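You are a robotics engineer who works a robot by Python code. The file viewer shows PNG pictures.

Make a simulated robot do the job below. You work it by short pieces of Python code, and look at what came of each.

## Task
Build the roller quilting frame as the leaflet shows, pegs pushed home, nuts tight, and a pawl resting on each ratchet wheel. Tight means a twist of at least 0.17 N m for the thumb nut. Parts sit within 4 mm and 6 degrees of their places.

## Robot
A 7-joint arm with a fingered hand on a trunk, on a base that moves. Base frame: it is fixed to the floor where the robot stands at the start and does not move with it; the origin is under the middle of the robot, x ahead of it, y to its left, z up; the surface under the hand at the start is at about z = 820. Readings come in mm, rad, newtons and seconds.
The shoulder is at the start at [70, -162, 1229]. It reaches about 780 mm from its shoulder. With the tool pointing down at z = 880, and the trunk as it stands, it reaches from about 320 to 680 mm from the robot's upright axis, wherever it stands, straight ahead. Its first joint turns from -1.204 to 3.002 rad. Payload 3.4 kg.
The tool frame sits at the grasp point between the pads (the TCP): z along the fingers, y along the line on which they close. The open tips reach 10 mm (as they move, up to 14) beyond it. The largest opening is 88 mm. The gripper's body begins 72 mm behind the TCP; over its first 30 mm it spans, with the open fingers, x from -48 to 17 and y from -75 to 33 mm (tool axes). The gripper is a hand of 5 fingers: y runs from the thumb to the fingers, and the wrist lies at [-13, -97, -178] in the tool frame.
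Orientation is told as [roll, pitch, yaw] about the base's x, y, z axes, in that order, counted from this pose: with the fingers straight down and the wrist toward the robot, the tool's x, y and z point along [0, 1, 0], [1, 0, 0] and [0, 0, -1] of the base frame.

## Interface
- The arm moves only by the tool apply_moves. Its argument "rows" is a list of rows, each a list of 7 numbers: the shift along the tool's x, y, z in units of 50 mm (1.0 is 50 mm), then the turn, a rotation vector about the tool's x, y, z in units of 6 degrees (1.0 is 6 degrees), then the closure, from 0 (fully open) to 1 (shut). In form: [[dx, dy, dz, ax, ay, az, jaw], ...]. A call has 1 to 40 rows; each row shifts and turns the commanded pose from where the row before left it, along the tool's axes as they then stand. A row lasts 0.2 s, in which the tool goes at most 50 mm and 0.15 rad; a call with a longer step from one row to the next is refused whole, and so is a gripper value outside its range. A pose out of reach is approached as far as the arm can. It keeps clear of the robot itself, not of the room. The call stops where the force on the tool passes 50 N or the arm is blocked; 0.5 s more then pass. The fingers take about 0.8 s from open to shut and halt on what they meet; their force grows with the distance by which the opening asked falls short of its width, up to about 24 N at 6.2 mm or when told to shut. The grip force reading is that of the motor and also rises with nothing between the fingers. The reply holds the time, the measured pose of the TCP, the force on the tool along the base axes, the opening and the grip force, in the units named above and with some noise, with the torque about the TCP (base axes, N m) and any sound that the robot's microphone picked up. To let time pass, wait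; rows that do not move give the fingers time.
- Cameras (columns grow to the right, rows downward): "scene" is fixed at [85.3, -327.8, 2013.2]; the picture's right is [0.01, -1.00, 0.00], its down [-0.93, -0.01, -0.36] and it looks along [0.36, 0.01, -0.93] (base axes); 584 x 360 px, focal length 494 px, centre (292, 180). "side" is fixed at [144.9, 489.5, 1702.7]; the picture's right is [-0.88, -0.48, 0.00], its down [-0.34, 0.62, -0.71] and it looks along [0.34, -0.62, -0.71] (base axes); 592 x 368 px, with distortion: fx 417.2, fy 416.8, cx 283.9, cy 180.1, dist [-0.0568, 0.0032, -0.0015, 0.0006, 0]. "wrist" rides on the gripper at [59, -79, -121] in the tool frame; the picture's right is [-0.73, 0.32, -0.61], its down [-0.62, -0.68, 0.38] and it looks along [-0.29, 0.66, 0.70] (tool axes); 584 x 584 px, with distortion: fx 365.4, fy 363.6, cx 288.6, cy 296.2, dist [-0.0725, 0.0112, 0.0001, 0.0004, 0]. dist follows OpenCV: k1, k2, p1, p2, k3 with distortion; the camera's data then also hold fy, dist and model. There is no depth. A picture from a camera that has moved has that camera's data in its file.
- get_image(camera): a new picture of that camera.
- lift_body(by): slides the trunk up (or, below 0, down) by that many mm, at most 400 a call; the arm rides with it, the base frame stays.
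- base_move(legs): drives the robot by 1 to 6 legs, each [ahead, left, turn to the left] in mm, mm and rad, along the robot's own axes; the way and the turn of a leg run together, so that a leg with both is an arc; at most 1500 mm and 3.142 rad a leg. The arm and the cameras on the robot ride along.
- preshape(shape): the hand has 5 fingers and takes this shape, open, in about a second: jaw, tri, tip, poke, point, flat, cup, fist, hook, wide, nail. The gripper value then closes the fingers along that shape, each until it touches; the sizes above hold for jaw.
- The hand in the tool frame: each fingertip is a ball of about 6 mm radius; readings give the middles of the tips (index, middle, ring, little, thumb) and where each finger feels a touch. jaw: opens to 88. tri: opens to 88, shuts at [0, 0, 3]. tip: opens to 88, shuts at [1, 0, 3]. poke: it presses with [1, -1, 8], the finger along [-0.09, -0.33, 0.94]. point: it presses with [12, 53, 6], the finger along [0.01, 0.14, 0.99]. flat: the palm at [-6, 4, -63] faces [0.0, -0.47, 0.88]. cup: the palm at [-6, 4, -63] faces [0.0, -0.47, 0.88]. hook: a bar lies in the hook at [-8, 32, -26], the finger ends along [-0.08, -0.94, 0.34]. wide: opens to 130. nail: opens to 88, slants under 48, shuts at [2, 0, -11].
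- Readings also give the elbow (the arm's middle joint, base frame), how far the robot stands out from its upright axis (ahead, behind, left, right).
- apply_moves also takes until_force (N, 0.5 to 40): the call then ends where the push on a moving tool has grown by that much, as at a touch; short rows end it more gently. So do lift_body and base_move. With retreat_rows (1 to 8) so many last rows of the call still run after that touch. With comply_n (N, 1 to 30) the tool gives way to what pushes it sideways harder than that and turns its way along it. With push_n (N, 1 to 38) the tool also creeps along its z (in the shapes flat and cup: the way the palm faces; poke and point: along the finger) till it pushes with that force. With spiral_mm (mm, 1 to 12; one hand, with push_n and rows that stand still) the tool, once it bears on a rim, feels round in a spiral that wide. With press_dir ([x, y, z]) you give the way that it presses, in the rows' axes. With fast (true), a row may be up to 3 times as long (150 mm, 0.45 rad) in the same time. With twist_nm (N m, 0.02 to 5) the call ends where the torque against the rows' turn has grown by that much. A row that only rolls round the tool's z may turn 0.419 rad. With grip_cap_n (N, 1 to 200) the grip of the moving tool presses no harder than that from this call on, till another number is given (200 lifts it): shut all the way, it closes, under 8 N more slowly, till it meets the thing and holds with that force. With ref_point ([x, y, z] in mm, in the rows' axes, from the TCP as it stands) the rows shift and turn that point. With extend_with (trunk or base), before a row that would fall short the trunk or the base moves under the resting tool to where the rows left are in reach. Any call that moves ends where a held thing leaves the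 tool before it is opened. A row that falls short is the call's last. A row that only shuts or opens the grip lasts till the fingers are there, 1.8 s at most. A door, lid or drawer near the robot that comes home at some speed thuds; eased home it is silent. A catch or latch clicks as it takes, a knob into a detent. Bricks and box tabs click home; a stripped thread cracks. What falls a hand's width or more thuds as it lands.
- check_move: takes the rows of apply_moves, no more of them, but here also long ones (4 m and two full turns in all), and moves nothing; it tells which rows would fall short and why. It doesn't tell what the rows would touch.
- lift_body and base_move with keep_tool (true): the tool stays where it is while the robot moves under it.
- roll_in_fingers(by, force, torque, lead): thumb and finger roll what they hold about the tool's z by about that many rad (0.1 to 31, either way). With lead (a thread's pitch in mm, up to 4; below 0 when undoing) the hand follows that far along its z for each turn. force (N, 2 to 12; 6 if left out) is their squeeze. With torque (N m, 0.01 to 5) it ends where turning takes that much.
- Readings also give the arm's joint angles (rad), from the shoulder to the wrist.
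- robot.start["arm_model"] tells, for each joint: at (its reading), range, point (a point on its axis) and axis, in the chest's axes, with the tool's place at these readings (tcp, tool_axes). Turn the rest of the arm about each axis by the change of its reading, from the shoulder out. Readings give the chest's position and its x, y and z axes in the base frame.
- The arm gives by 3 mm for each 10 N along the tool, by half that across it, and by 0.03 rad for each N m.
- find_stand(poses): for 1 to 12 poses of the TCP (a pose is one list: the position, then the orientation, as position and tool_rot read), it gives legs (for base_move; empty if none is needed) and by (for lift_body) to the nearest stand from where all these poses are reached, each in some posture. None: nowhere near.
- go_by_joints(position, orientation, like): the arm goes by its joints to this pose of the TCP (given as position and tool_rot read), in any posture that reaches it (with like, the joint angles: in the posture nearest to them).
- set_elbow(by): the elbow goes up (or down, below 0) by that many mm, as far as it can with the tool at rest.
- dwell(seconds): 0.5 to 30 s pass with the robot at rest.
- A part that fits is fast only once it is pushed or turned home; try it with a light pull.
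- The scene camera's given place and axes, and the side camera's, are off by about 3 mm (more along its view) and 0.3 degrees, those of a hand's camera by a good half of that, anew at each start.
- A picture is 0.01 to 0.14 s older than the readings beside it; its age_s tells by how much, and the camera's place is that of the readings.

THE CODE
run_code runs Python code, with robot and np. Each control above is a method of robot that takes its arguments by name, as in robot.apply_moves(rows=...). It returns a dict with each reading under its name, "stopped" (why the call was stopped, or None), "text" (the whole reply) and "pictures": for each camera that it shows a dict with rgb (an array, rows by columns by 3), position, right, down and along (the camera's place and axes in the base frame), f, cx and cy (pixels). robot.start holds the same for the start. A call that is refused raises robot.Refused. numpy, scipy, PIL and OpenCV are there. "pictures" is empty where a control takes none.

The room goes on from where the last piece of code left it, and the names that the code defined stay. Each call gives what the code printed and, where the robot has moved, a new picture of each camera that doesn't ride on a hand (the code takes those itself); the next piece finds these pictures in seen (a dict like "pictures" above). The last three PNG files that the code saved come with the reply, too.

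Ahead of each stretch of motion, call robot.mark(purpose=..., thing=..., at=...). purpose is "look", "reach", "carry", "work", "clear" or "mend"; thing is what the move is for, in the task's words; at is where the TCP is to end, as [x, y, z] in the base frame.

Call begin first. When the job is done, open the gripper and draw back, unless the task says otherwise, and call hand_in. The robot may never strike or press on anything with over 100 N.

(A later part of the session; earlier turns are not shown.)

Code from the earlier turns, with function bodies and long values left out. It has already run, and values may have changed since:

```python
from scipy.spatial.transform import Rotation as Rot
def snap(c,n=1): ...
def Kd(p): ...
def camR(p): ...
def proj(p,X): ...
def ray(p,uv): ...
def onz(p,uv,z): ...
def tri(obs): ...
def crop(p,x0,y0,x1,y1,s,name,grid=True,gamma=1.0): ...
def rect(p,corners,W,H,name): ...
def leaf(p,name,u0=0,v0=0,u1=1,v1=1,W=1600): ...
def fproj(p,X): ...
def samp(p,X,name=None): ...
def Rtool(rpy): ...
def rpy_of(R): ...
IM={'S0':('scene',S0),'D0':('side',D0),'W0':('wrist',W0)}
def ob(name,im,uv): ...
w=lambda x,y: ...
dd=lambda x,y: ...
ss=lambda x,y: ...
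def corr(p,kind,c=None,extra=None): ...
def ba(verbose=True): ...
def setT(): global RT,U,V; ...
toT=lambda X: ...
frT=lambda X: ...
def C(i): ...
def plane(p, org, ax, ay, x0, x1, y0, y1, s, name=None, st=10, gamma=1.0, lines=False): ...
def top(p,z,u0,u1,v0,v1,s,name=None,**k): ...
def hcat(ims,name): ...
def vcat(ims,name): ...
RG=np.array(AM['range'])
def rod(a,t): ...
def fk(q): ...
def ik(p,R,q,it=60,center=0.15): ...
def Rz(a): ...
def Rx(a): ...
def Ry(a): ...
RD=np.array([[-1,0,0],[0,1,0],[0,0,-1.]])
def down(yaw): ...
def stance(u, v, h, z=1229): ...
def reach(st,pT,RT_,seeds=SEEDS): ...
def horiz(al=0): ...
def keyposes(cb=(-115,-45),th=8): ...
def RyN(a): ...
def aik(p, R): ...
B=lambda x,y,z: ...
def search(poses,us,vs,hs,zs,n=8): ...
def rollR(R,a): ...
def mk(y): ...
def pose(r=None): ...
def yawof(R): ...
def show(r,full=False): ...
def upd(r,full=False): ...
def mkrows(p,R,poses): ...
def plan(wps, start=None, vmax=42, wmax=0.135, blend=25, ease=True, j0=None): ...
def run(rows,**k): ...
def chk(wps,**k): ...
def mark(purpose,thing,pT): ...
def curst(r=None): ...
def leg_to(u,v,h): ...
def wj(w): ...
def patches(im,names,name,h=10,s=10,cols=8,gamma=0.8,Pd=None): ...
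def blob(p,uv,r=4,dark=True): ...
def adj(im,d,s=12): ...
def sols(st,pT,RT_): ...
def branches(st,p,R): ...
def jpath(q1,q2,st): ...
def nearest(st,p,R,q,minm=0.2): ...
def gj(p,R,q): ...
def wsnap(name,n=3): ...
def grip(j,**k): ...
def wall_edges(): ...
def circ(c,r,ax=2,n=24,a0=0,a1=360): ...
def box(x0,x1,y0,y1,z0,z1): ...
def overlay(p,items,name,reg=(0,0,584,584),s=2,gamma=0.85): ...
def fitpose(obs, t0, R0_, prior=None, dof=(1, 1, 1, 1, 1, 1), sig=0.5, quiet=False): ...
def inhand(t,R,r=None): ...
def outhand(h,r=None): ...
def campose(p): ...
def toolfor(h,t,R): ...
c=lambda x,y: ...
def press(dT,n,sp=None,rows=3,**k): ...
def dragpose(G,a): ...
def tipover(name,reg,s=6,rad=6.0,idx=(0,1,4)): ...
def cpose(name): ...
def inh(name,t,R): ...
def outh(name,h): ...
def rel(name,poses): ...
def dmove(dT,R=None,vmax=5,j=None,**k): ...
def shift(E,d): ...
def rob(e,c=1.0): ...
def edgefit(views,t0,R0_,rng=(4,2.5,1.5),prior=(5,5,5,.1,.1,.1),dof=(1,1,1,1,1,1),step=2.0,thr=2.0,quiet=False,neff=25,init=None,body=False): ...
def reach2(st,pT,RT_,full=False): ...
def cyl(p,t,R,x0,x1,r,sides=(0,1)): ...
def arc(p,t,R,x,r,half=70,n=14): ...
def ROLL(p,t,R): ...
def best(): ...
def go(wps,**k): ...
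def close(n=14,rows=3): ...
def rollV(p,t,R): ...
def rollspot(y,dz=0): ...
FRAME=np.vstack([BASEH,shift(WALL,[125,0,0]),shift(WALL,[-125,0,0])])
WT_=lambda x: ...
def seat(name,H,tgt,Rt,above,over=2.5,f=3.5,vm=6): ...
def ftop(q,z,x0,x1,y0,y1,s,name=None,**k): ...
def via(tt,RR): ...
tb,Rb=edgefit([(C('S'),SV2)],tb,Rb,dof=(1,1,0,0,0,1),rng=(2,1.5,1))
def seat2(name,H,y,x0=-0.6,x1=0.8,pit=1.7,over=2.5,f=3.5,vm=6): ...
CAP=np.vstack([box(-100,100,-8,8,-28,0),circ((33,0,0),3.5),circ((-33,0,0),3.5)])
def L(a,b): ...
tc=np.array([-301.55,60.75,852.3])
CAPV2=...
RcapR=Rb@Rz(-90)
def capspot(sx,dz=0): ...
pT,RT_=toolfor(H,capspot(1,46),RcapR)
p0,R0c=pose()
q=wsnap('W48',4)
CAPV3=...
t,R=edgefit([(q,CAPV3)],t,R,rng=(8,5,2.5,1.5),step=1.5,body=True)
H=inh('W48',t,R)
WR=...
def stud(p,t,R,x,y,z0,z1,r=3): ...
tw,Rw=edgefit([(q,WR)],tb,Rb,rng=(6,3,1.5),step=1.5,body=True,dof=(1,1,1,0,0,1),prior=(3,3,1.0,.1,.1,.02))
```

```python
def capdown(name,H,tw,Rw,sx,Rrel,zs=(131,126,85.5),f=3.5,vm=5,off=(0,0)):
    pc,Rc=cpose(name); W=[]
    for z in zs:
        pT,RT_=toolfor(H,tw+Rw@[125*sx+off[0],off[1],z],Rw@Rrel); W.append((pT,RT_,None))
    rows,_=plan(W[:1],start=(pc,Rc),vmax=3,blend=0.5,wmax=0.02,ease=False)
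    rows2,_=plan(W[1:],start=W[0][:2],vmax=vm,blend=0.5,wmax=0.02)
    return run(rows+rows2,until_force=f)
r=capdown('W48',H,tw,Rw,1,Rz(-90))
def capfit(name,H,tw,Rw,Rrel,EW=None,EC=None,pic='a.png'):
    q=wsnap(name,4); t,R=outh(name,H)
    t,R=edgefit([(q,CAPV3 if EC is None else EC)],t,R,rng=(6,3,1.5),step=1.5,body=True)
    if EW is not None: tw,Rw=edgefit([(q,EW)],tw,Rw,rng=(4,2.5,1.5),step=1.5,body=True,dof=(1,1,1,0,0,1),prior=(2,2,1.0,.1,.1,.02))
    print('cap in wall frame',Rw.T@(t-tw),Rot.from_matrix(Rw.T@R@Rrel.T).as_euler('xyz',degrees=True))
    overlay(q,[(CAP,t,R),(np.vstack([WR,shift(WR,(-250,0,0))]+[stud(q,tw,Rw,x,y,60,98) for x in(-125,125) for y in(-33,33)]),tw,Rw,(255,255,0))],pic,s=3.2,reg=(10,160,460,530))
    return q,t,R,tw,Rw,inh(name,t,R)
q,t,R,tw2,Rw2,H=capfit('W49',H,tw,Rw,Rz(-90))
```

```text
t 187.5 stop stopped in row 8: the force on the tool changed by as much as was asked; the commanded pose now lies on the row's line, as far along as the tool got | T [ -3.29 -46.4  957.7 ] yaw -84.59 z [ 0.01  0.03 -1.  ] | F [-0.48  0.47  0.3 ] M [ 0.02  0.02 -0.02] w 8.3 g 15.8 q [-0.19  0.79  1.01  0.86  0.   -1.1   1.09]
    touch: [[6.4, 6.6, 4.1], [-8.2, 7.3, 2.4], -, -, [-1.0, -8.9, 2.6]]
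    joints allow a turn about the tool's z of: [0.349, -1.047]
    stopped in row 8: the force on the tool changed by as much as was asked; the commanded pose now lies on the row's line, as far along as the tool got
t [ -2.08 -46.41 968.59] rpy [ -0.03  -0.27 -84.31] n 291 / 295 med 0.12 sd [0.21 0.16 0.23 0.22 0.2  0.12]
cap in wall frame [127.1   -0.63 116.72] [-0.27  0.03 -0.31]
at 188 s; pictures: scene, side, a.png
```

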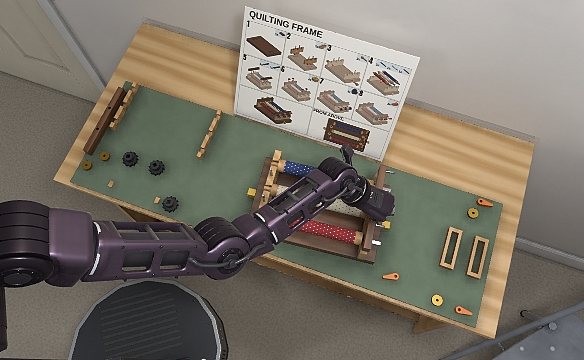

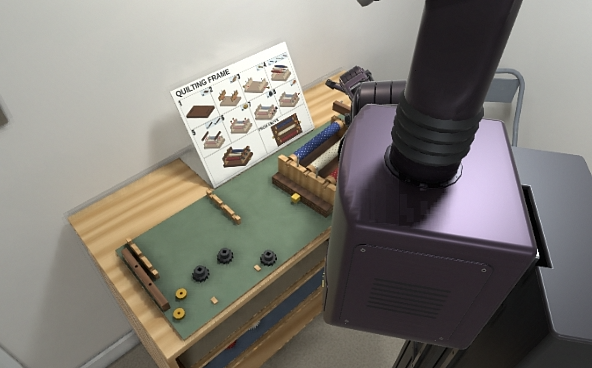

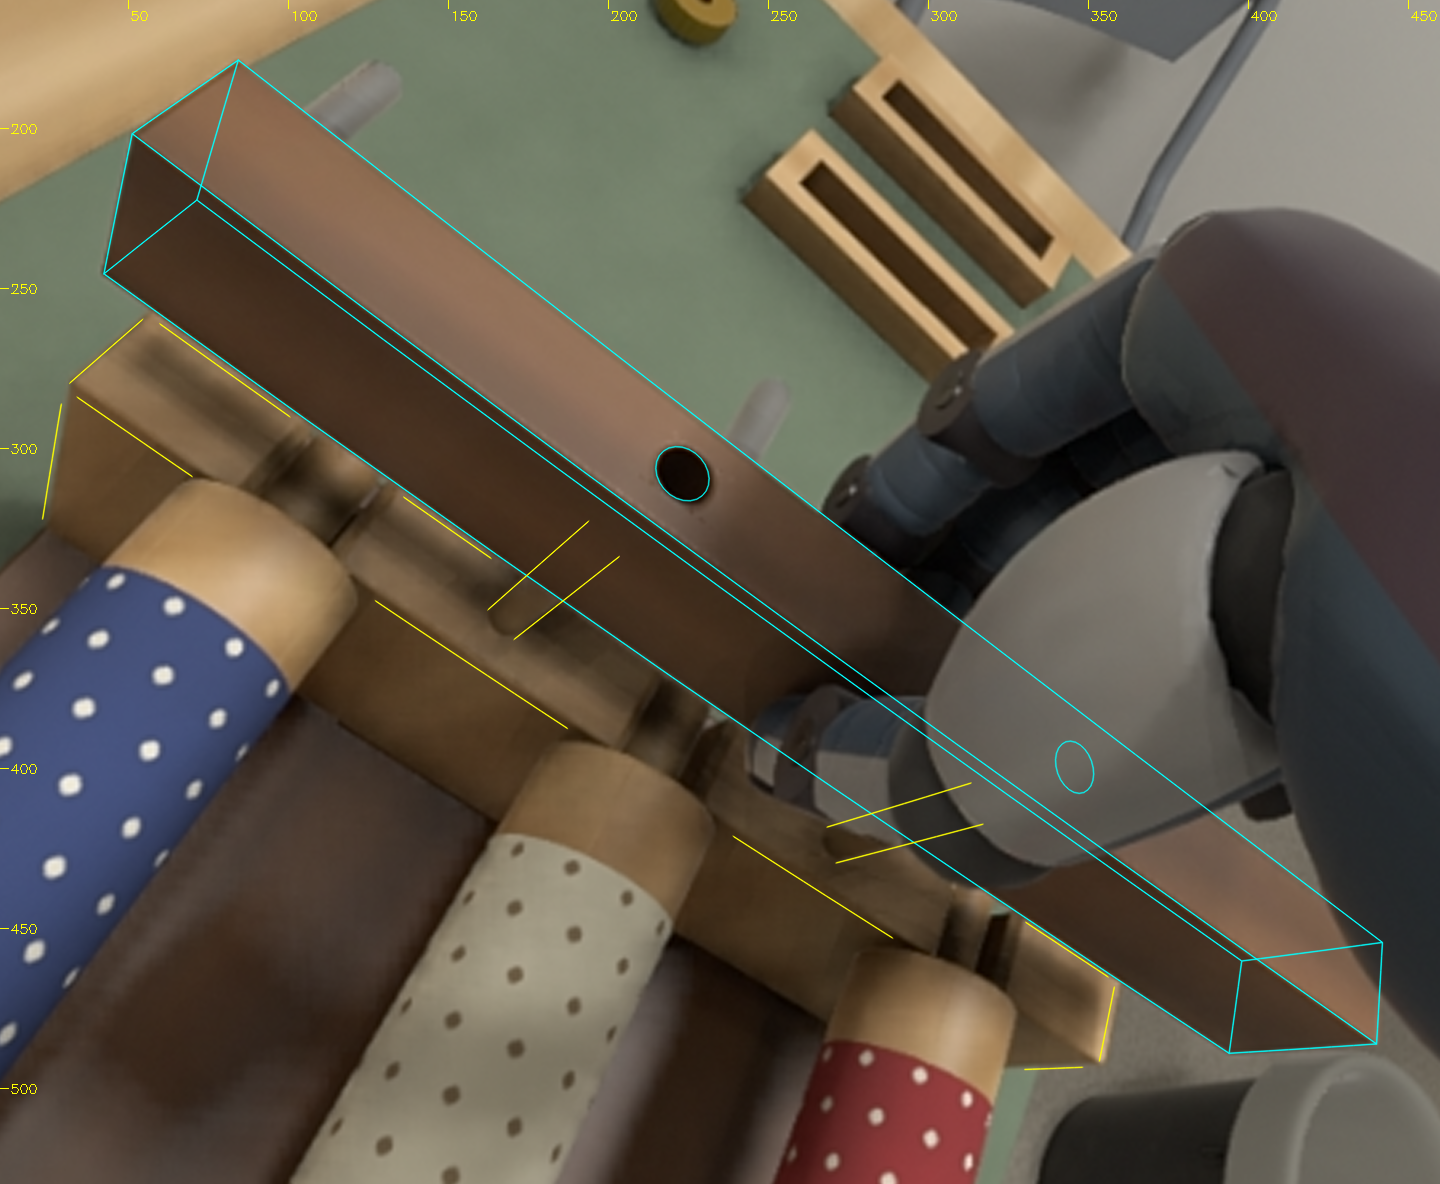

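```python
WR2=np.vstack([L((117,98,60),(117,80,60)),L((118,100,60),(130,100,60)),L((117,100,55),(117,100,10)),L((117,50,60),(117,16,60)),L((117,-16,60),(117,-50,60)),
  L((118,-100,60),(132,-100,60)),L((117,-100,56),(117,-100,45))])
tw,Rw=edgefit([(q,WR2)],tw,Rw,rng=(4,2.5,1.5),step=1.5,body=True,dof=(1,1,1,0,0,1),prior=(2,2,1.0,.1,.1,.02))
d=Rw.T@(t-tw); print(d)
pc,Rc=cpose('W49')
dz=d[2]-88
rows,_=plan([(pc+Rw@[(125-d[0])*0.7,-d[1]*0.7,-6],None,None),(pc+Rw@[(125-d[0])*0.7,-d[1]*0.7,-dz-3],None,None)],start=(pc,Rc),vmax=5,blend=1)
r=run(rows,until_force=6)
q,t,R,tw2,Rw2,H=capfit('W50',H,tw,Rw,Rz(-90))
```

```text
t [-127.72  -59.12  852.87] rpy [0.   0.   5.94] n 109 / 110 med 0.12 sd [0.09 0.2  0.18 0.   0.   0.06]
[126.28  -0.36 115.72]
t 189.8 stop stopped in row 8: the force on the tool changed by as much as was asked; the commanded pose now lies on the row's line, as far along as the tool got | T [ -2.84 -46.78 931.5 ] yaw -84.59 z [ 0.01  0.03 -1.  ] | F [-0.07  0.19  2.3 ] M [-0.    0.03 -0.01] w 8.2 g 16.5 q [-0.13  0.81  0.96  0.7  -0.03 -0.98  1.12]
    touch: [[6.0, 7.4, 3.9], [-8.0, 6.6, 2.6], -, -, [-1.2, -10.7, 4.1]]
    joints allow a turn about the tool's z of: [0.175, -0.873]
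    stopped in row 8: the force on the tool changed by as much as was asked; the commanded pose now lies on the row's line, as far along as the tool got
t [ -2.79 -44.87 940.45] rpy [ -0.19  -0.13 -83.52] n 272 / 295 med 0.16 sd [0.25 0.17 0.25 0.27 0.22 0.14]
cap in wall frame [125.73   1.25  87.58] [-0.13  0.19  0.54]
at 190 s; pictures: scene, side, a.png
```

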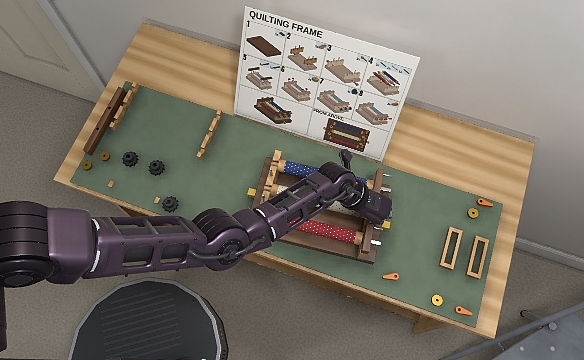

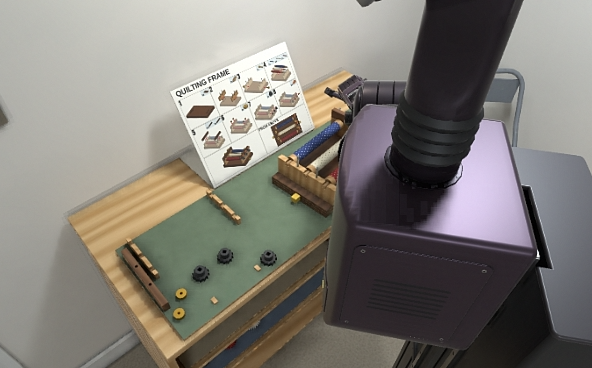

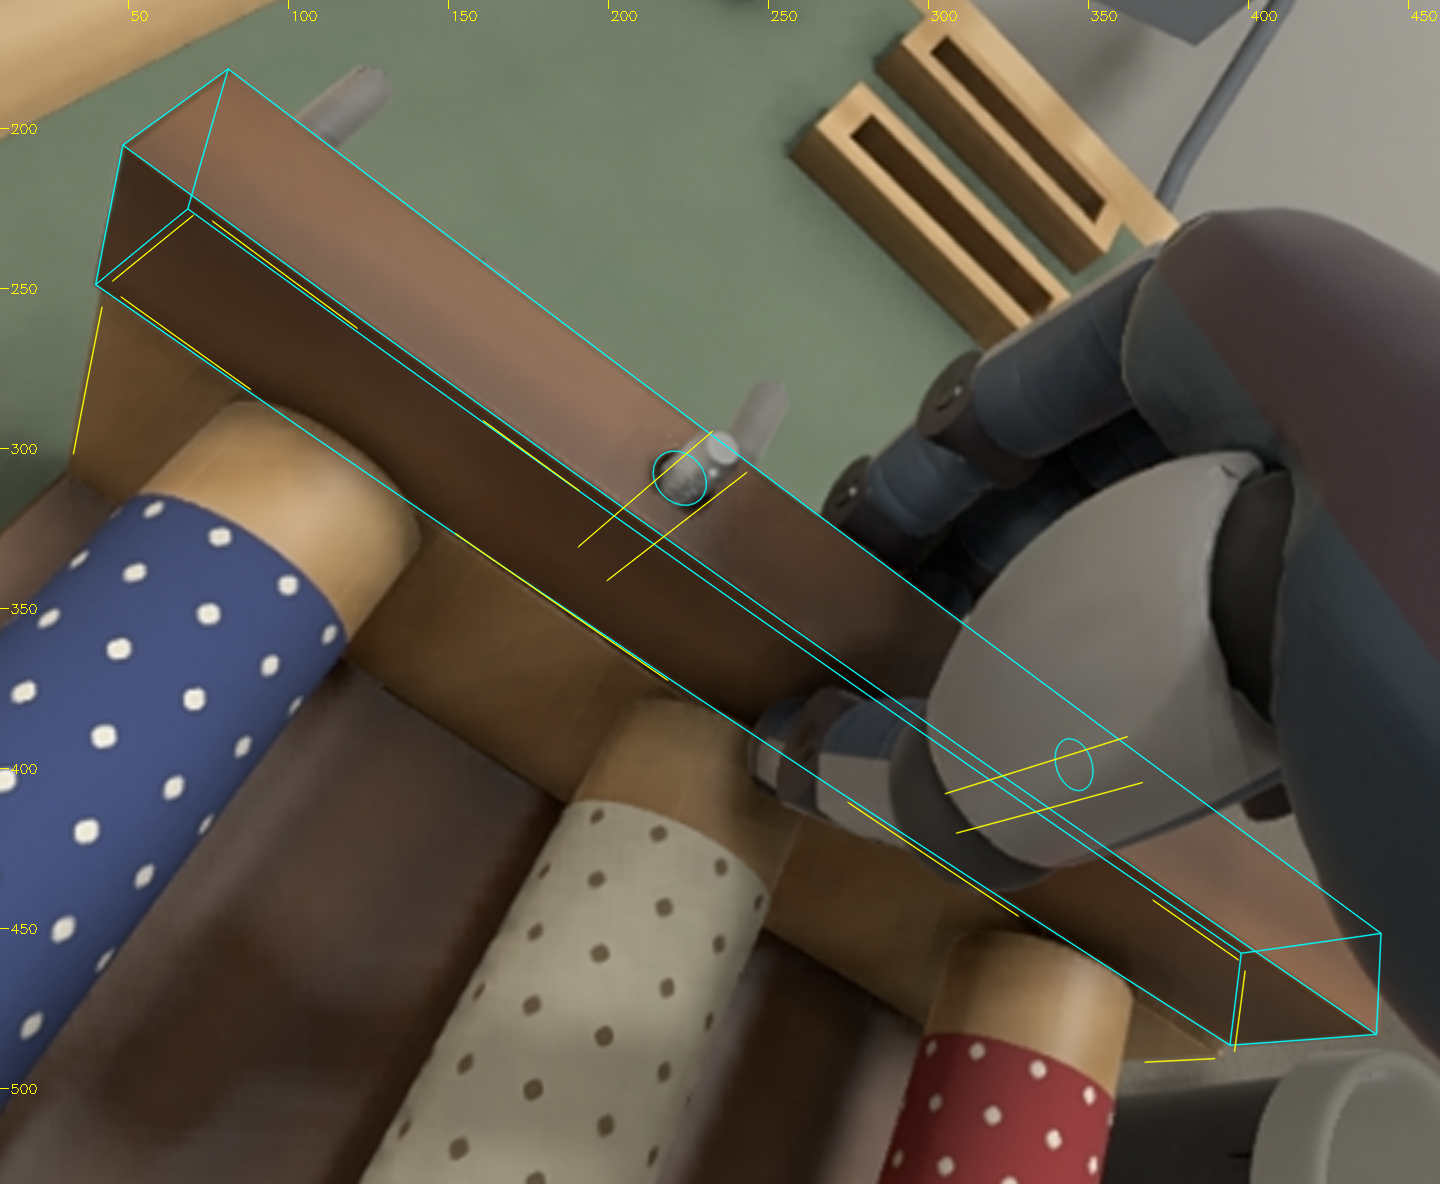

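```python
IM['S']=('scene',snap('scene',6)); IM['D']=('side',snap('side',6)); S,D=C('S'),C('D')
tL,RL=np.array([-740.8,-16.4,854.0]),Rz(90)
a=top(S,854,-790,-660,-170,110,4.5); b=top(D,854,-790,-660,-170,110,4.5)
hcat([a,b],'a.png')
st=curst()
for nm,p,R in [('pick90',[-741,-46,846],down(90)),('pick-90',[-741,-50,846],down(-90)),('pl96',capspot(-1,-9)+Rb@[0,-29,0],down(96)),('pl96h',capspot(-1,50)+Rb@[0,-29,0],down(96)),('pl-84',capspot(-1,-9)+Rb@[0,29,0],down(-84)),('pl-84h',capspot(-1,50)+Rb@[0,29,0],down(-84))]:
    m,Q,E=reach2(st,p,R,True); print(nm,round(m,2),Q,E)
```

```text
pick90 0.6 [ 0.9   0.47 -1.7   0.8   2.26 -0.41 -1.25] [-491.48 -156.06 1198.45]
pick-90 -9 None None
pl96 0.34 [-0.65  1.28 -0.11  1.05  2.52 -1.06 -2.22] [-197.33 -261.84 1289.65]
pl96h 0.17 [-0.93  1.13  0.57  1.26  2.11 -1.25 -1.92] [-177.   -307.78 1288.91]
pl-84 0.23 [ 0.93  1.38 -1.87  1.55  0.93 -1.18  2.66] [-250.37 -182.   1320.6 ]
pl-84h -0.03 [-0.34  1.45 -0.32  1.72  0.85 -1.44  2.49] [-213.26 -221.62 1325.6 ]
at 190 s; pictures: a.png
```

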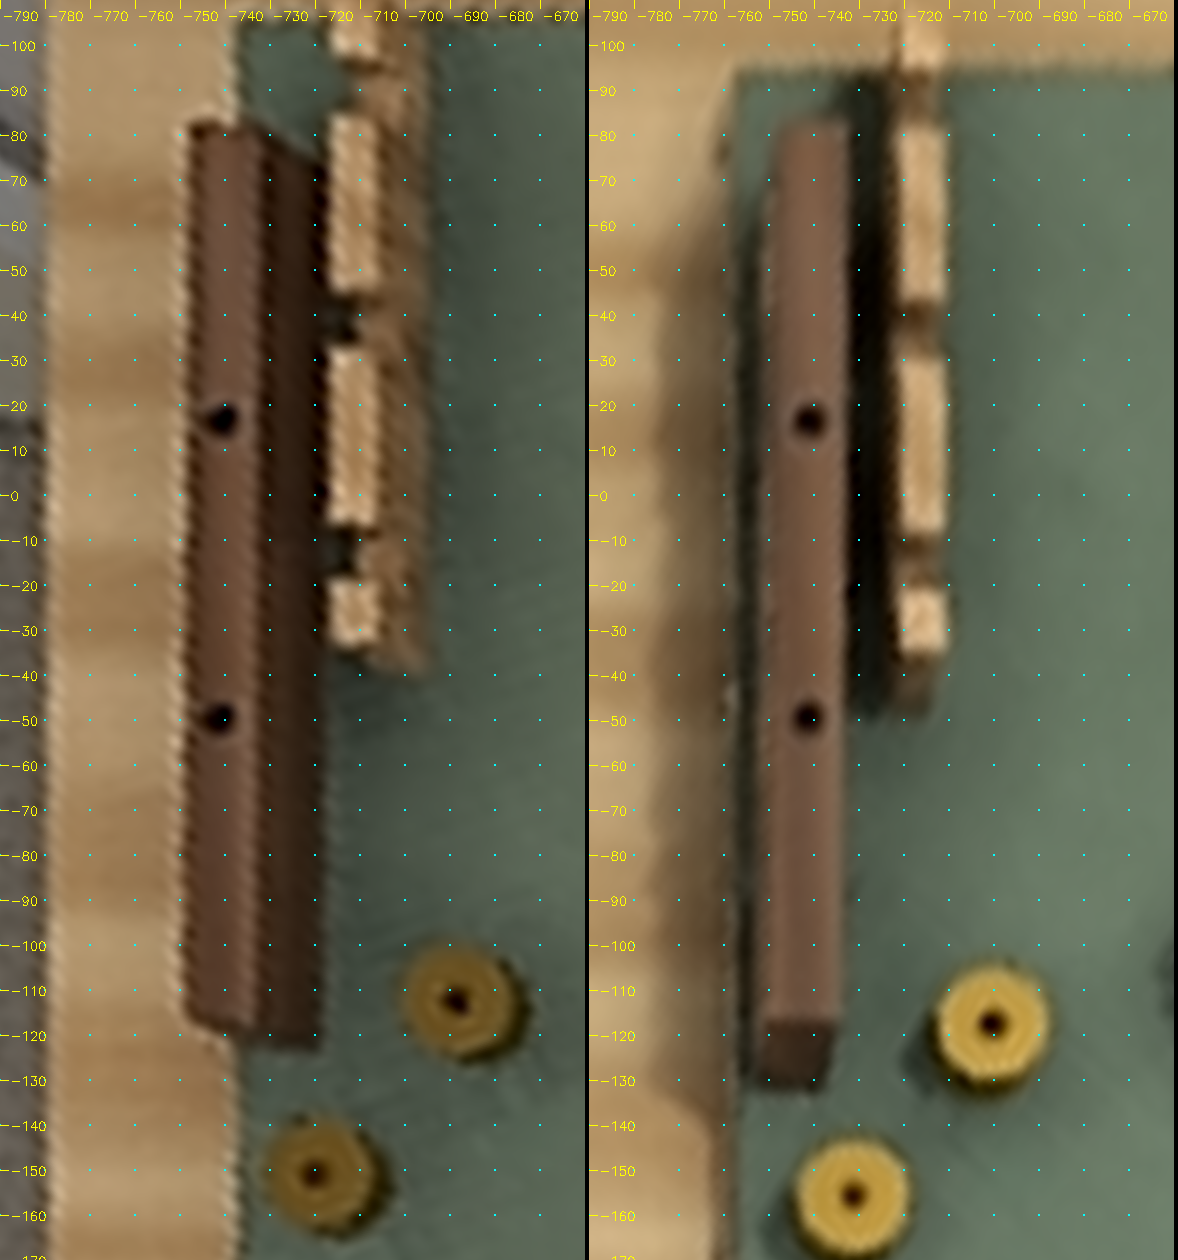

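```python
p0,R0c=pose()
gL=np.array([-741.0,-46.5,845.5])
w1=[([p0[0],p0[1],962],None,None),([p0[0]-40,p0[1]-5,990],down(-75),None),([-330,-60,990],down(0),None),([-690,-50,950],down(85),wj(30)),(gL+[0,0,52],down(90),None)]
rows1,ps=plan(w1,vmax=42,blend=20); print(len(rows1))
print(robot.check_move(rows=rows1)['text'])
pl=capspot(-1,-9)+Rb@[0,-30,0]
def longrows(wps):
    p,R=pose(); return mkrows(p,R,[(np.array(a,float),b,0.5) for a,b in wps])
seq=[([p0[0]-40,p0[1]-5,990],down(-75)),([-330,-60,990],down(0)),([-690,-50,950],down(85)),(gL,down(90)),(gL+[0,0,90],down(90)),([-450,-70,990],down(93)),(pl+[0,0,55],down(96)),(pl,down(96))]
print(robot.check_move(rows=longrows(seq))['text'])
print(RG)
```

```text
26
every row is in reach
fingertips at the last pose, as now bent (base frame): [[656.0, 203.0, 892.0], [671.0, 199.0, 893.0], [678.0, 181.0, 951.0], [687.0, 177.0, 955.0], [657.0, 180.0, 893.0]]
every row is in reach
fingertips at the last pose, as now bent (base frame): [[447.0, -245.0, 928.0], [462.0, -247.0, 929.0], [471.0, -264.0, 987.0], [481.0, -268.0, 991.0], [450.0, -268.0, 929.0]]
[[-1.15  2.97]
 [-0.4   2.57]
 [-2.57  2.57]
 [ 0.03  2.51]
 [-2.86  2.86]
 [-1.41  1.41]
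 [-3.    3.  ]]
at 190 s; pictures: scene, side
```

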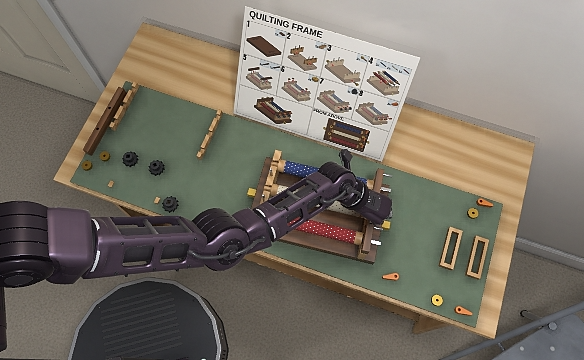

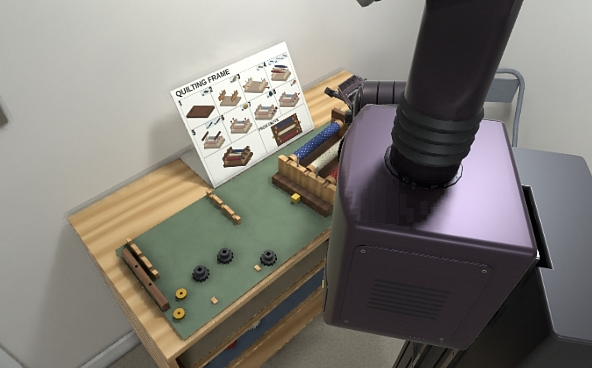

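```python
mark('clear','cap bar with pins',[p0[0],p0[1],985])
grip(wj(30))
mark('reach','plain cap bar',gL)
r=go(w1,vmax=42,blend=20)
q=wsnap('W51',4)
_=overlay(q,[(CAP,tL,RL)],'a.png',s=2)
```

```text
t 191.3 stop None | T [ -3.3  -45.14 931.5 ] yaw -84.59 z [ 0.01  0.03 -1.  ] | F [-0.16  0.16  1.4 ] M [-0.01  0.05  0.01] w 33.9 g 0.1 q [-0.13  0.81  0.97  0.71 -0.02 -0.99  1.12]
    mean force: [-0.18, -0.5, 2.3]
    touch: [-, -, -, -, [3.1, -27.7, 9.5]]
    joints allow a turn about the tool's z of: [0.175, -0.873]
t 197.6 stop None | T [-741.19  -48.7   895.1 ] yaw 90.16 z [ 0.01  0.   -1.  ] | F [-0.15 -0.48  0.1 ] M [-0.02  0.03 -0.04] w 30.4 g 0.1 q [ 0.49  0.4  -0.52  1.12  1.05 -0.98 -0.89]
    joints allow a turn about the tool's z of: [1.745, -0.698]
at 198 s; pictures: scene, side, a.png
```

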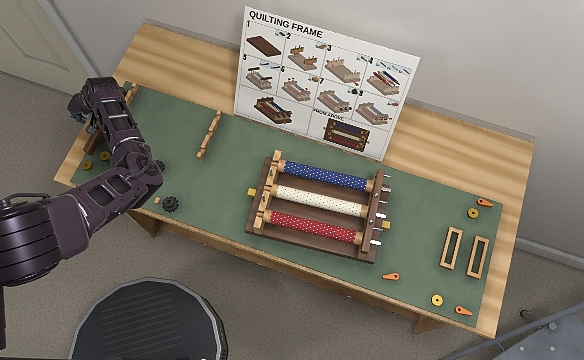

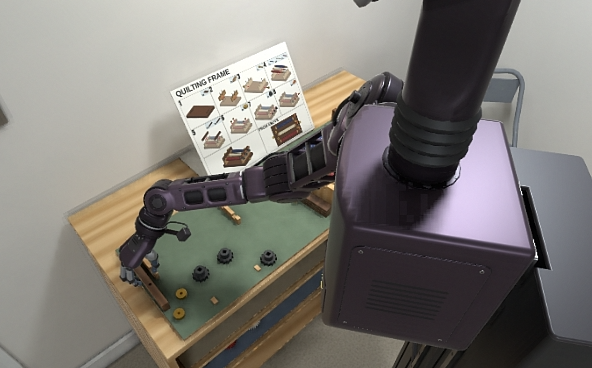

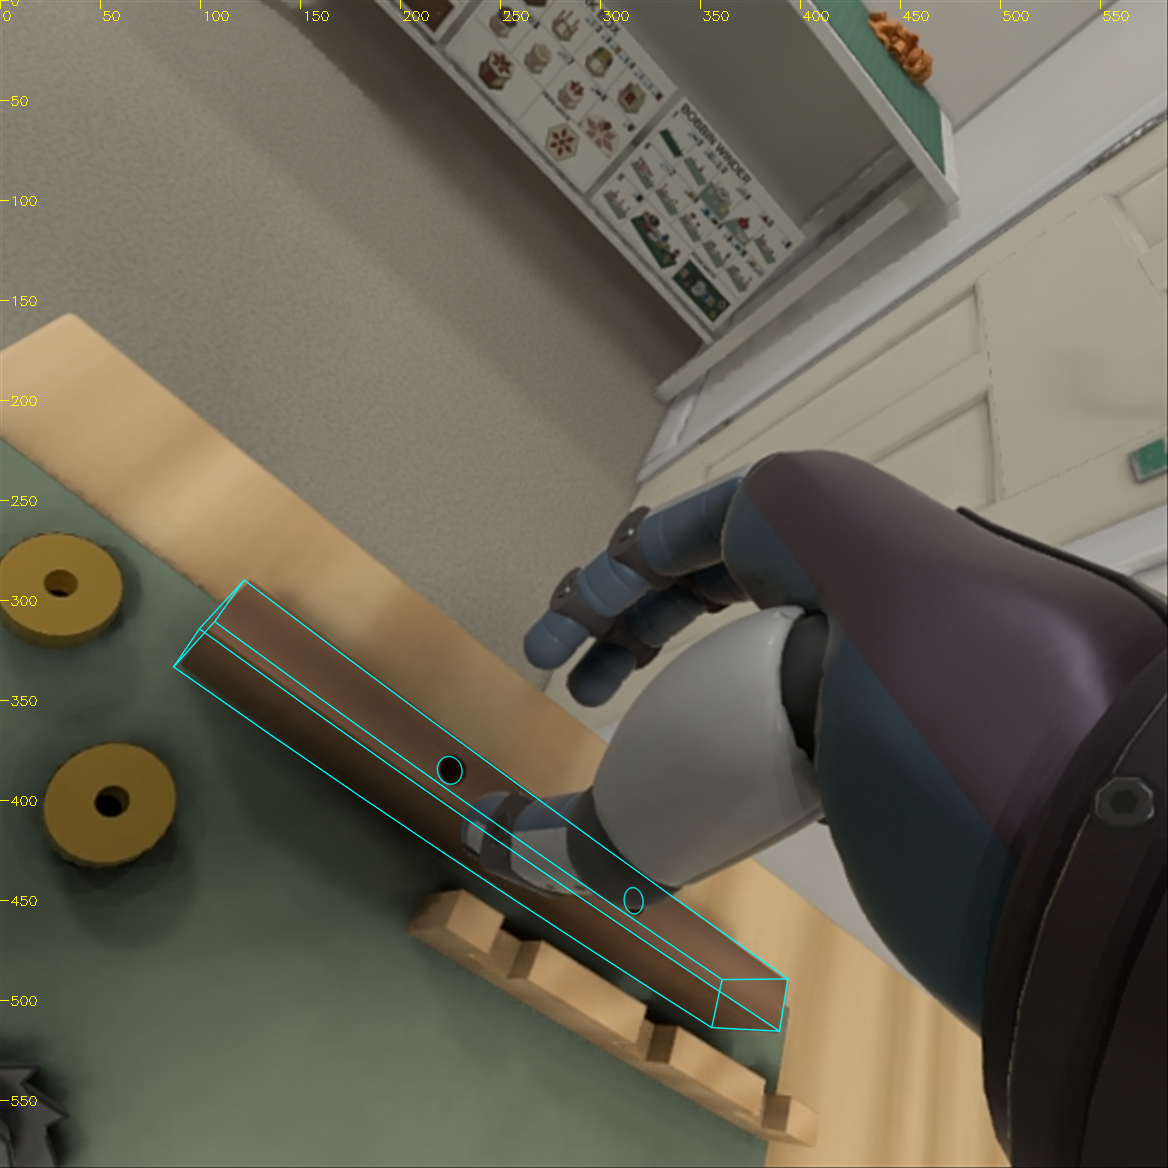

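```python
EL=np.vstack([L((-98,8,0),(-20,8,0)),L((-100,-7,0),(-100,7,0)),L((-98,-8,0),(-35,-8,0)),circ((-33,0,0),3.5,n=12),L((65,8,0),(98,8,0)),L((100,-7,0),(100,7,0)),L((40,-8,0),(98,-8,0)),L((100,-8,-3),(100,-8,-25))])
t,R=edgefit([(q,EL)],tL,RL,rng=(4,2.5,1.5),step=1.5,dof=(1,1,1,0,0,1),prior=(3,3,1,.1,.1,.1))
tL,RL=t,R
a=top(q,849,-760,-670,-70,10,9); b=top(q,837.5,-760,-670,-170,-90,9)
hcat([a,b],'a.png'); print(cpose('W51')[0])
```

```text
t [-741.46  -15.61  853.28] rpy [ 0.    0.   89.53] n 197 / 198 med 0.13 sd [0.13 0.15 0.28 0.   0.   0.05]
[-742.15  -48.23  895.62]
at 198 s; pictures: a.png
```

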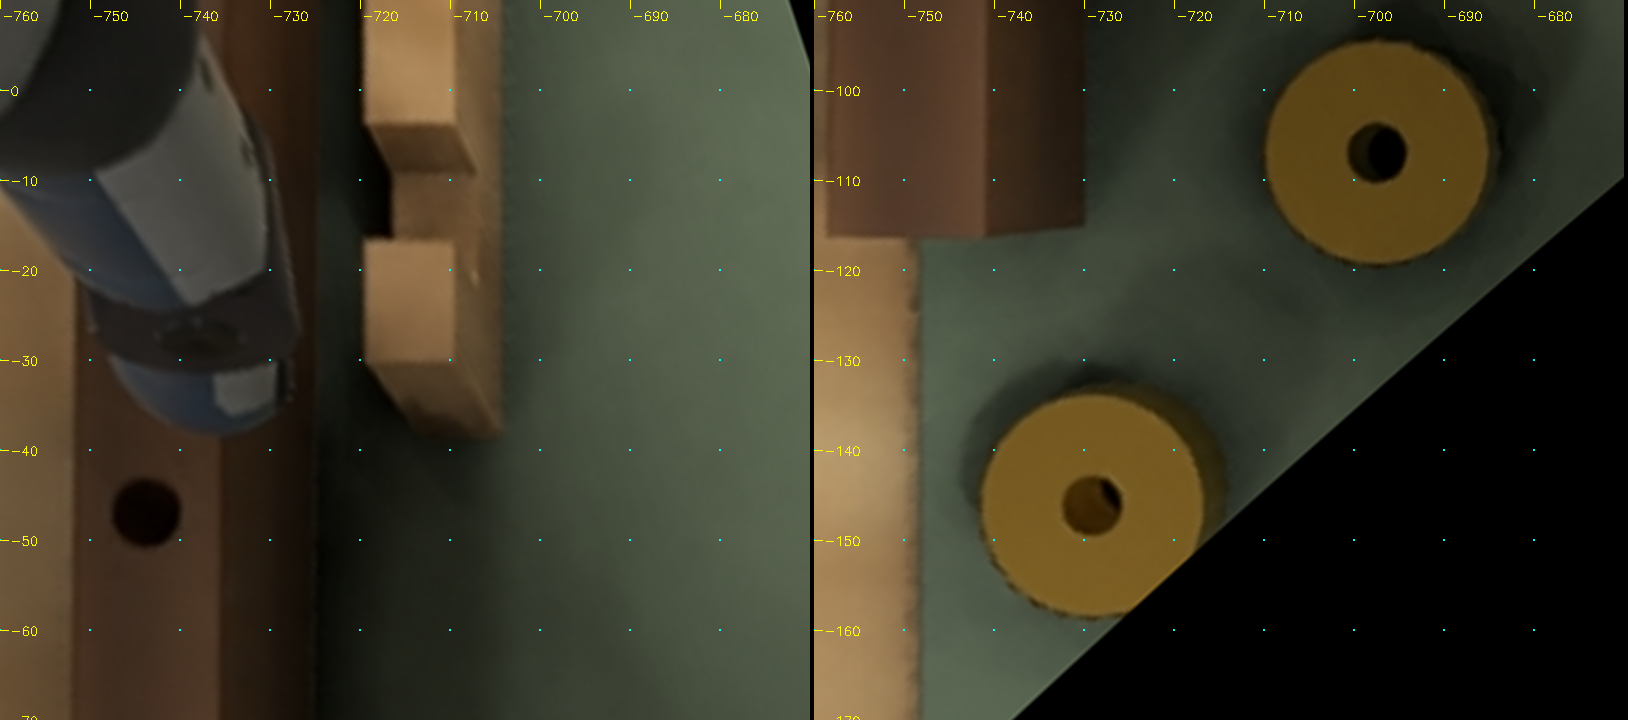

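```python
pc,Rc=cpose('W51')
g=tL+RL@[-26.5,0,-7.0]
Rg=down(89.5-1.2)
rows,_=plan([(g+[0,0,25],Rg,wj(28)),(g,None,None)],start=(pc,Rc),vmax=14,blend=3)
r=run(rows,until_force=3.5)
if not r['stopped']: r=close(18)
q=wsnap('W52',4)
EL2=np.vstack([L((-98,8,0),(-30,8,0)),L((-100,-7,0),(-100,7,0)),L((-100,-8,-3),(-100,-8,-26)),L((-98,-8,-28),(-48,-8,-28)),L((-98,-8,0),(-42,-8,0)),circ((-33,0,0),3.5,n=12),
   L((45,8,0),(90,8,0)),L((40,-8,0),(95,-8,0))])
t,R=edgefit([(q,EL2)],tL,RL,rng=(8,5,2.5,1.5),step=1.5,body=True)
H=inh('W52',t,R); print(H[0])
_=overlay(q,[(CAP,t,R)],'a.png',s=2.6,reg=(0,140,500,560))
```

```text
t 200.2 stop None | T [-740.59  -43.41  845.7 ] yaw 88.45 z [-0.01  0.   -1.  ] | F [ 0.31  0.32 -0.6 ] M [ 0.02 -0.   -0.01] w 28.5 g 0.1 q [ 0.53  0.3  -0.49  0.82  1.13 -0.84 -1.12]
    joints allow a turn about the tool's z of: [1.571, -0.349]
t 201.9 stop None | T [-740.46  -43.47  845.8 ] yaw 88.45 z [-0.01  0.   -1.  ] | F [ 0.83 -0.56  0.9 ] M [-0.01  0.01  0.02] w 9.4 g 17.8 q [ 0.53  0.3  -0.49  0.82  1.13 -0.84 -1.12]
    mean force: [-0.15, -0.03, 0.19]
    touch: [[7.7, 8.9, 2.8], [-9.0, 7.1, 3.2], -, -, [0.6, -7.9, 2.9]]
    joints allow a turn about the tool's z of: [1.571, -0.349]
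[[6.7, 12.2, 2.8], [-9.0, 12.2, 4.2], [-20.8, -6.4, -51.8], [-29.4, -6.5, -56.3], [0.0, -11.0, 2.7]]
t [-742.08  -14.52  852.37] rpy [-0.33  0.44 88.51] n 206 / 217 med 0.12 sd [0.13 0.46 0.68 0.33 0.57 0.4 ]
[-27.97   1.56  -6.8 ]
at 202 s; pictures: scene, side, a.png
```

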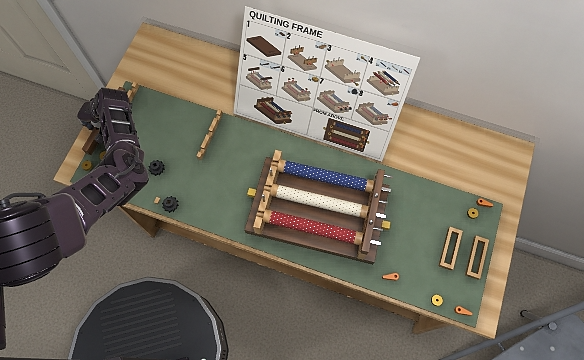

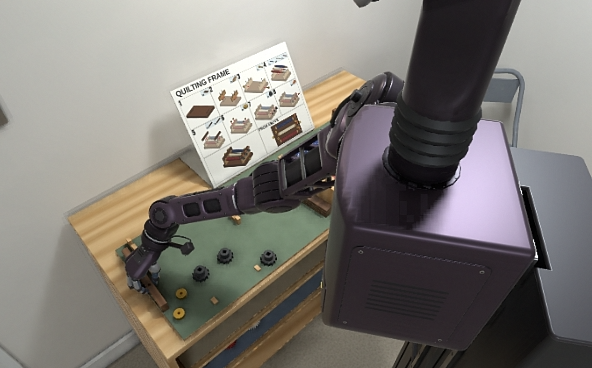

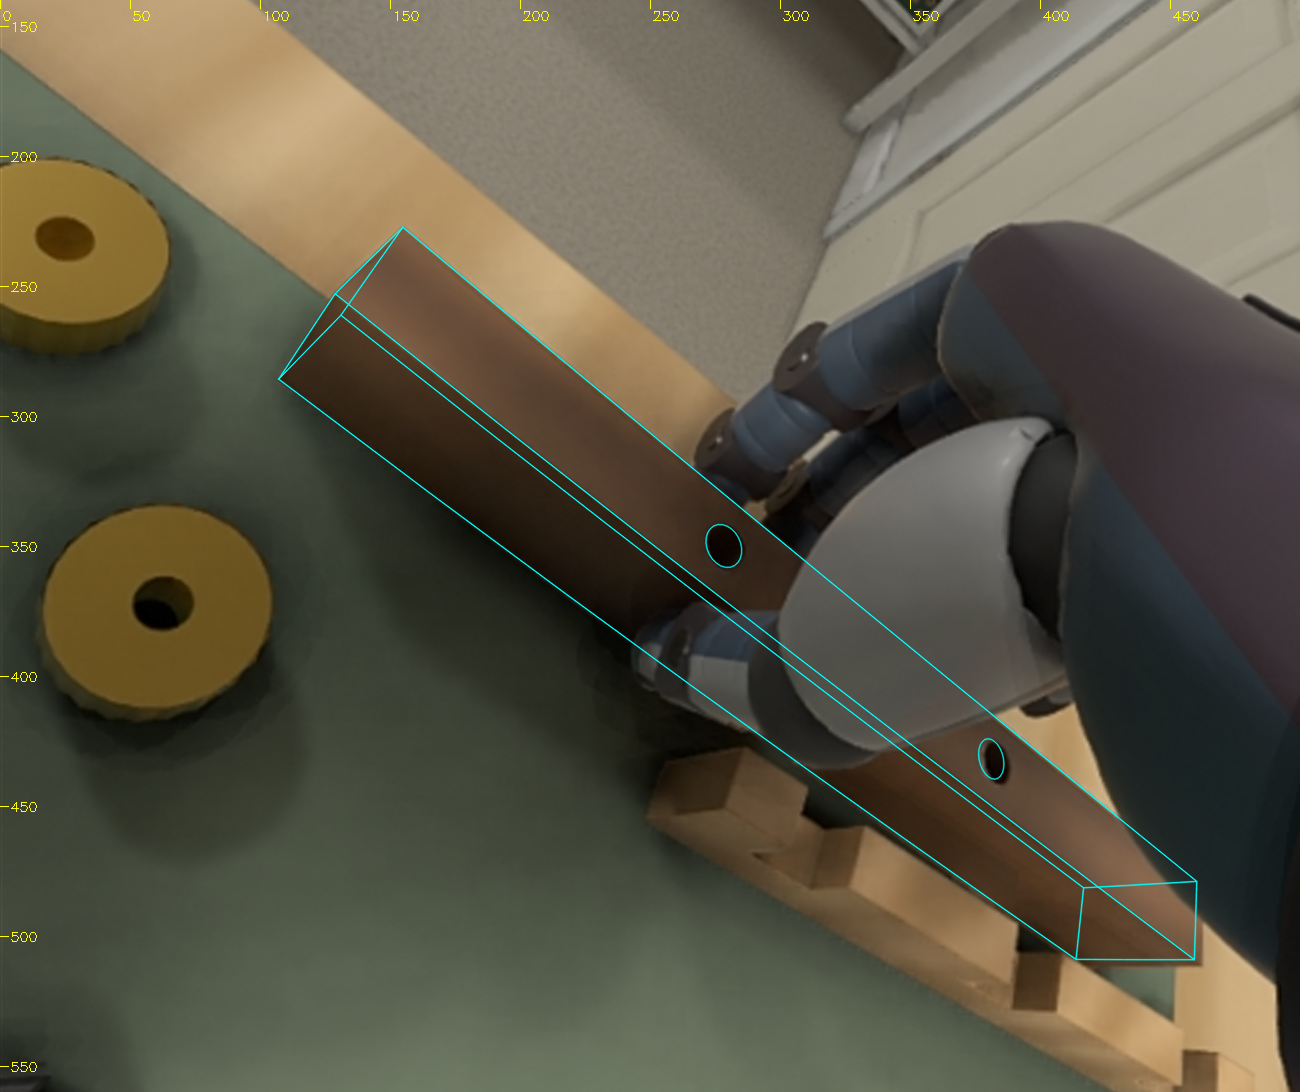

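```python
EL3=np.vstack([EL2,circ((33,0,0),3.5,n=12),L((100,-8,-26),(100,-8,-2)),L((100,-7,0),(100,1,0))])
RcapL=Rb@Rz(90)
pT,RT_=toolfor(H,capspot(-1,50),RcapL)
mark('carry','plain cap bar',toolfor(H,capspot(-1),RcapL)[0])
p0,R0c=pose()
r=go([(p0+[-1,0,45],None,None),(p0+[30,-4,100],None,None),([pT[0]-70,pT[1]+4,1003],RT_,None),(pT+[-8,0,10],None,None),(pT,None,None)],vmax=36,blend=20)
q=wsnap('W53',4)
t,R=outh('W53',H)
_=overlay(q,[(CAP,t,R),(FRAME,tb,Rb,(255,255,0))],'a.png',s=2)
crop(q,0,0,584,584,2,'b.png',grid=False,gamma=0.8);
```

```text
t 206.1 stop None | T [-247.96  -98.88  986.6 ] yaw 95.72 z [-0.01  0.01 -1.  ] | F [-0.13  0.06 -1.3 ] M [-0.04 -0.   -0.01] w 8.9 g 18.5 q [-0.87  1.06  0.6   1.27  2.02 -1.3  -1.89]
    touch: [[6.7, 7.7, 2.6], [-8.2, 8.6, 4.7], -, -, [-1.1, -8.0, 2.8]]
    joints allow a turn about the tool's z of: [1.222, -0.698]
at 206 s; pictures: scene, side, a.png, b.png
```

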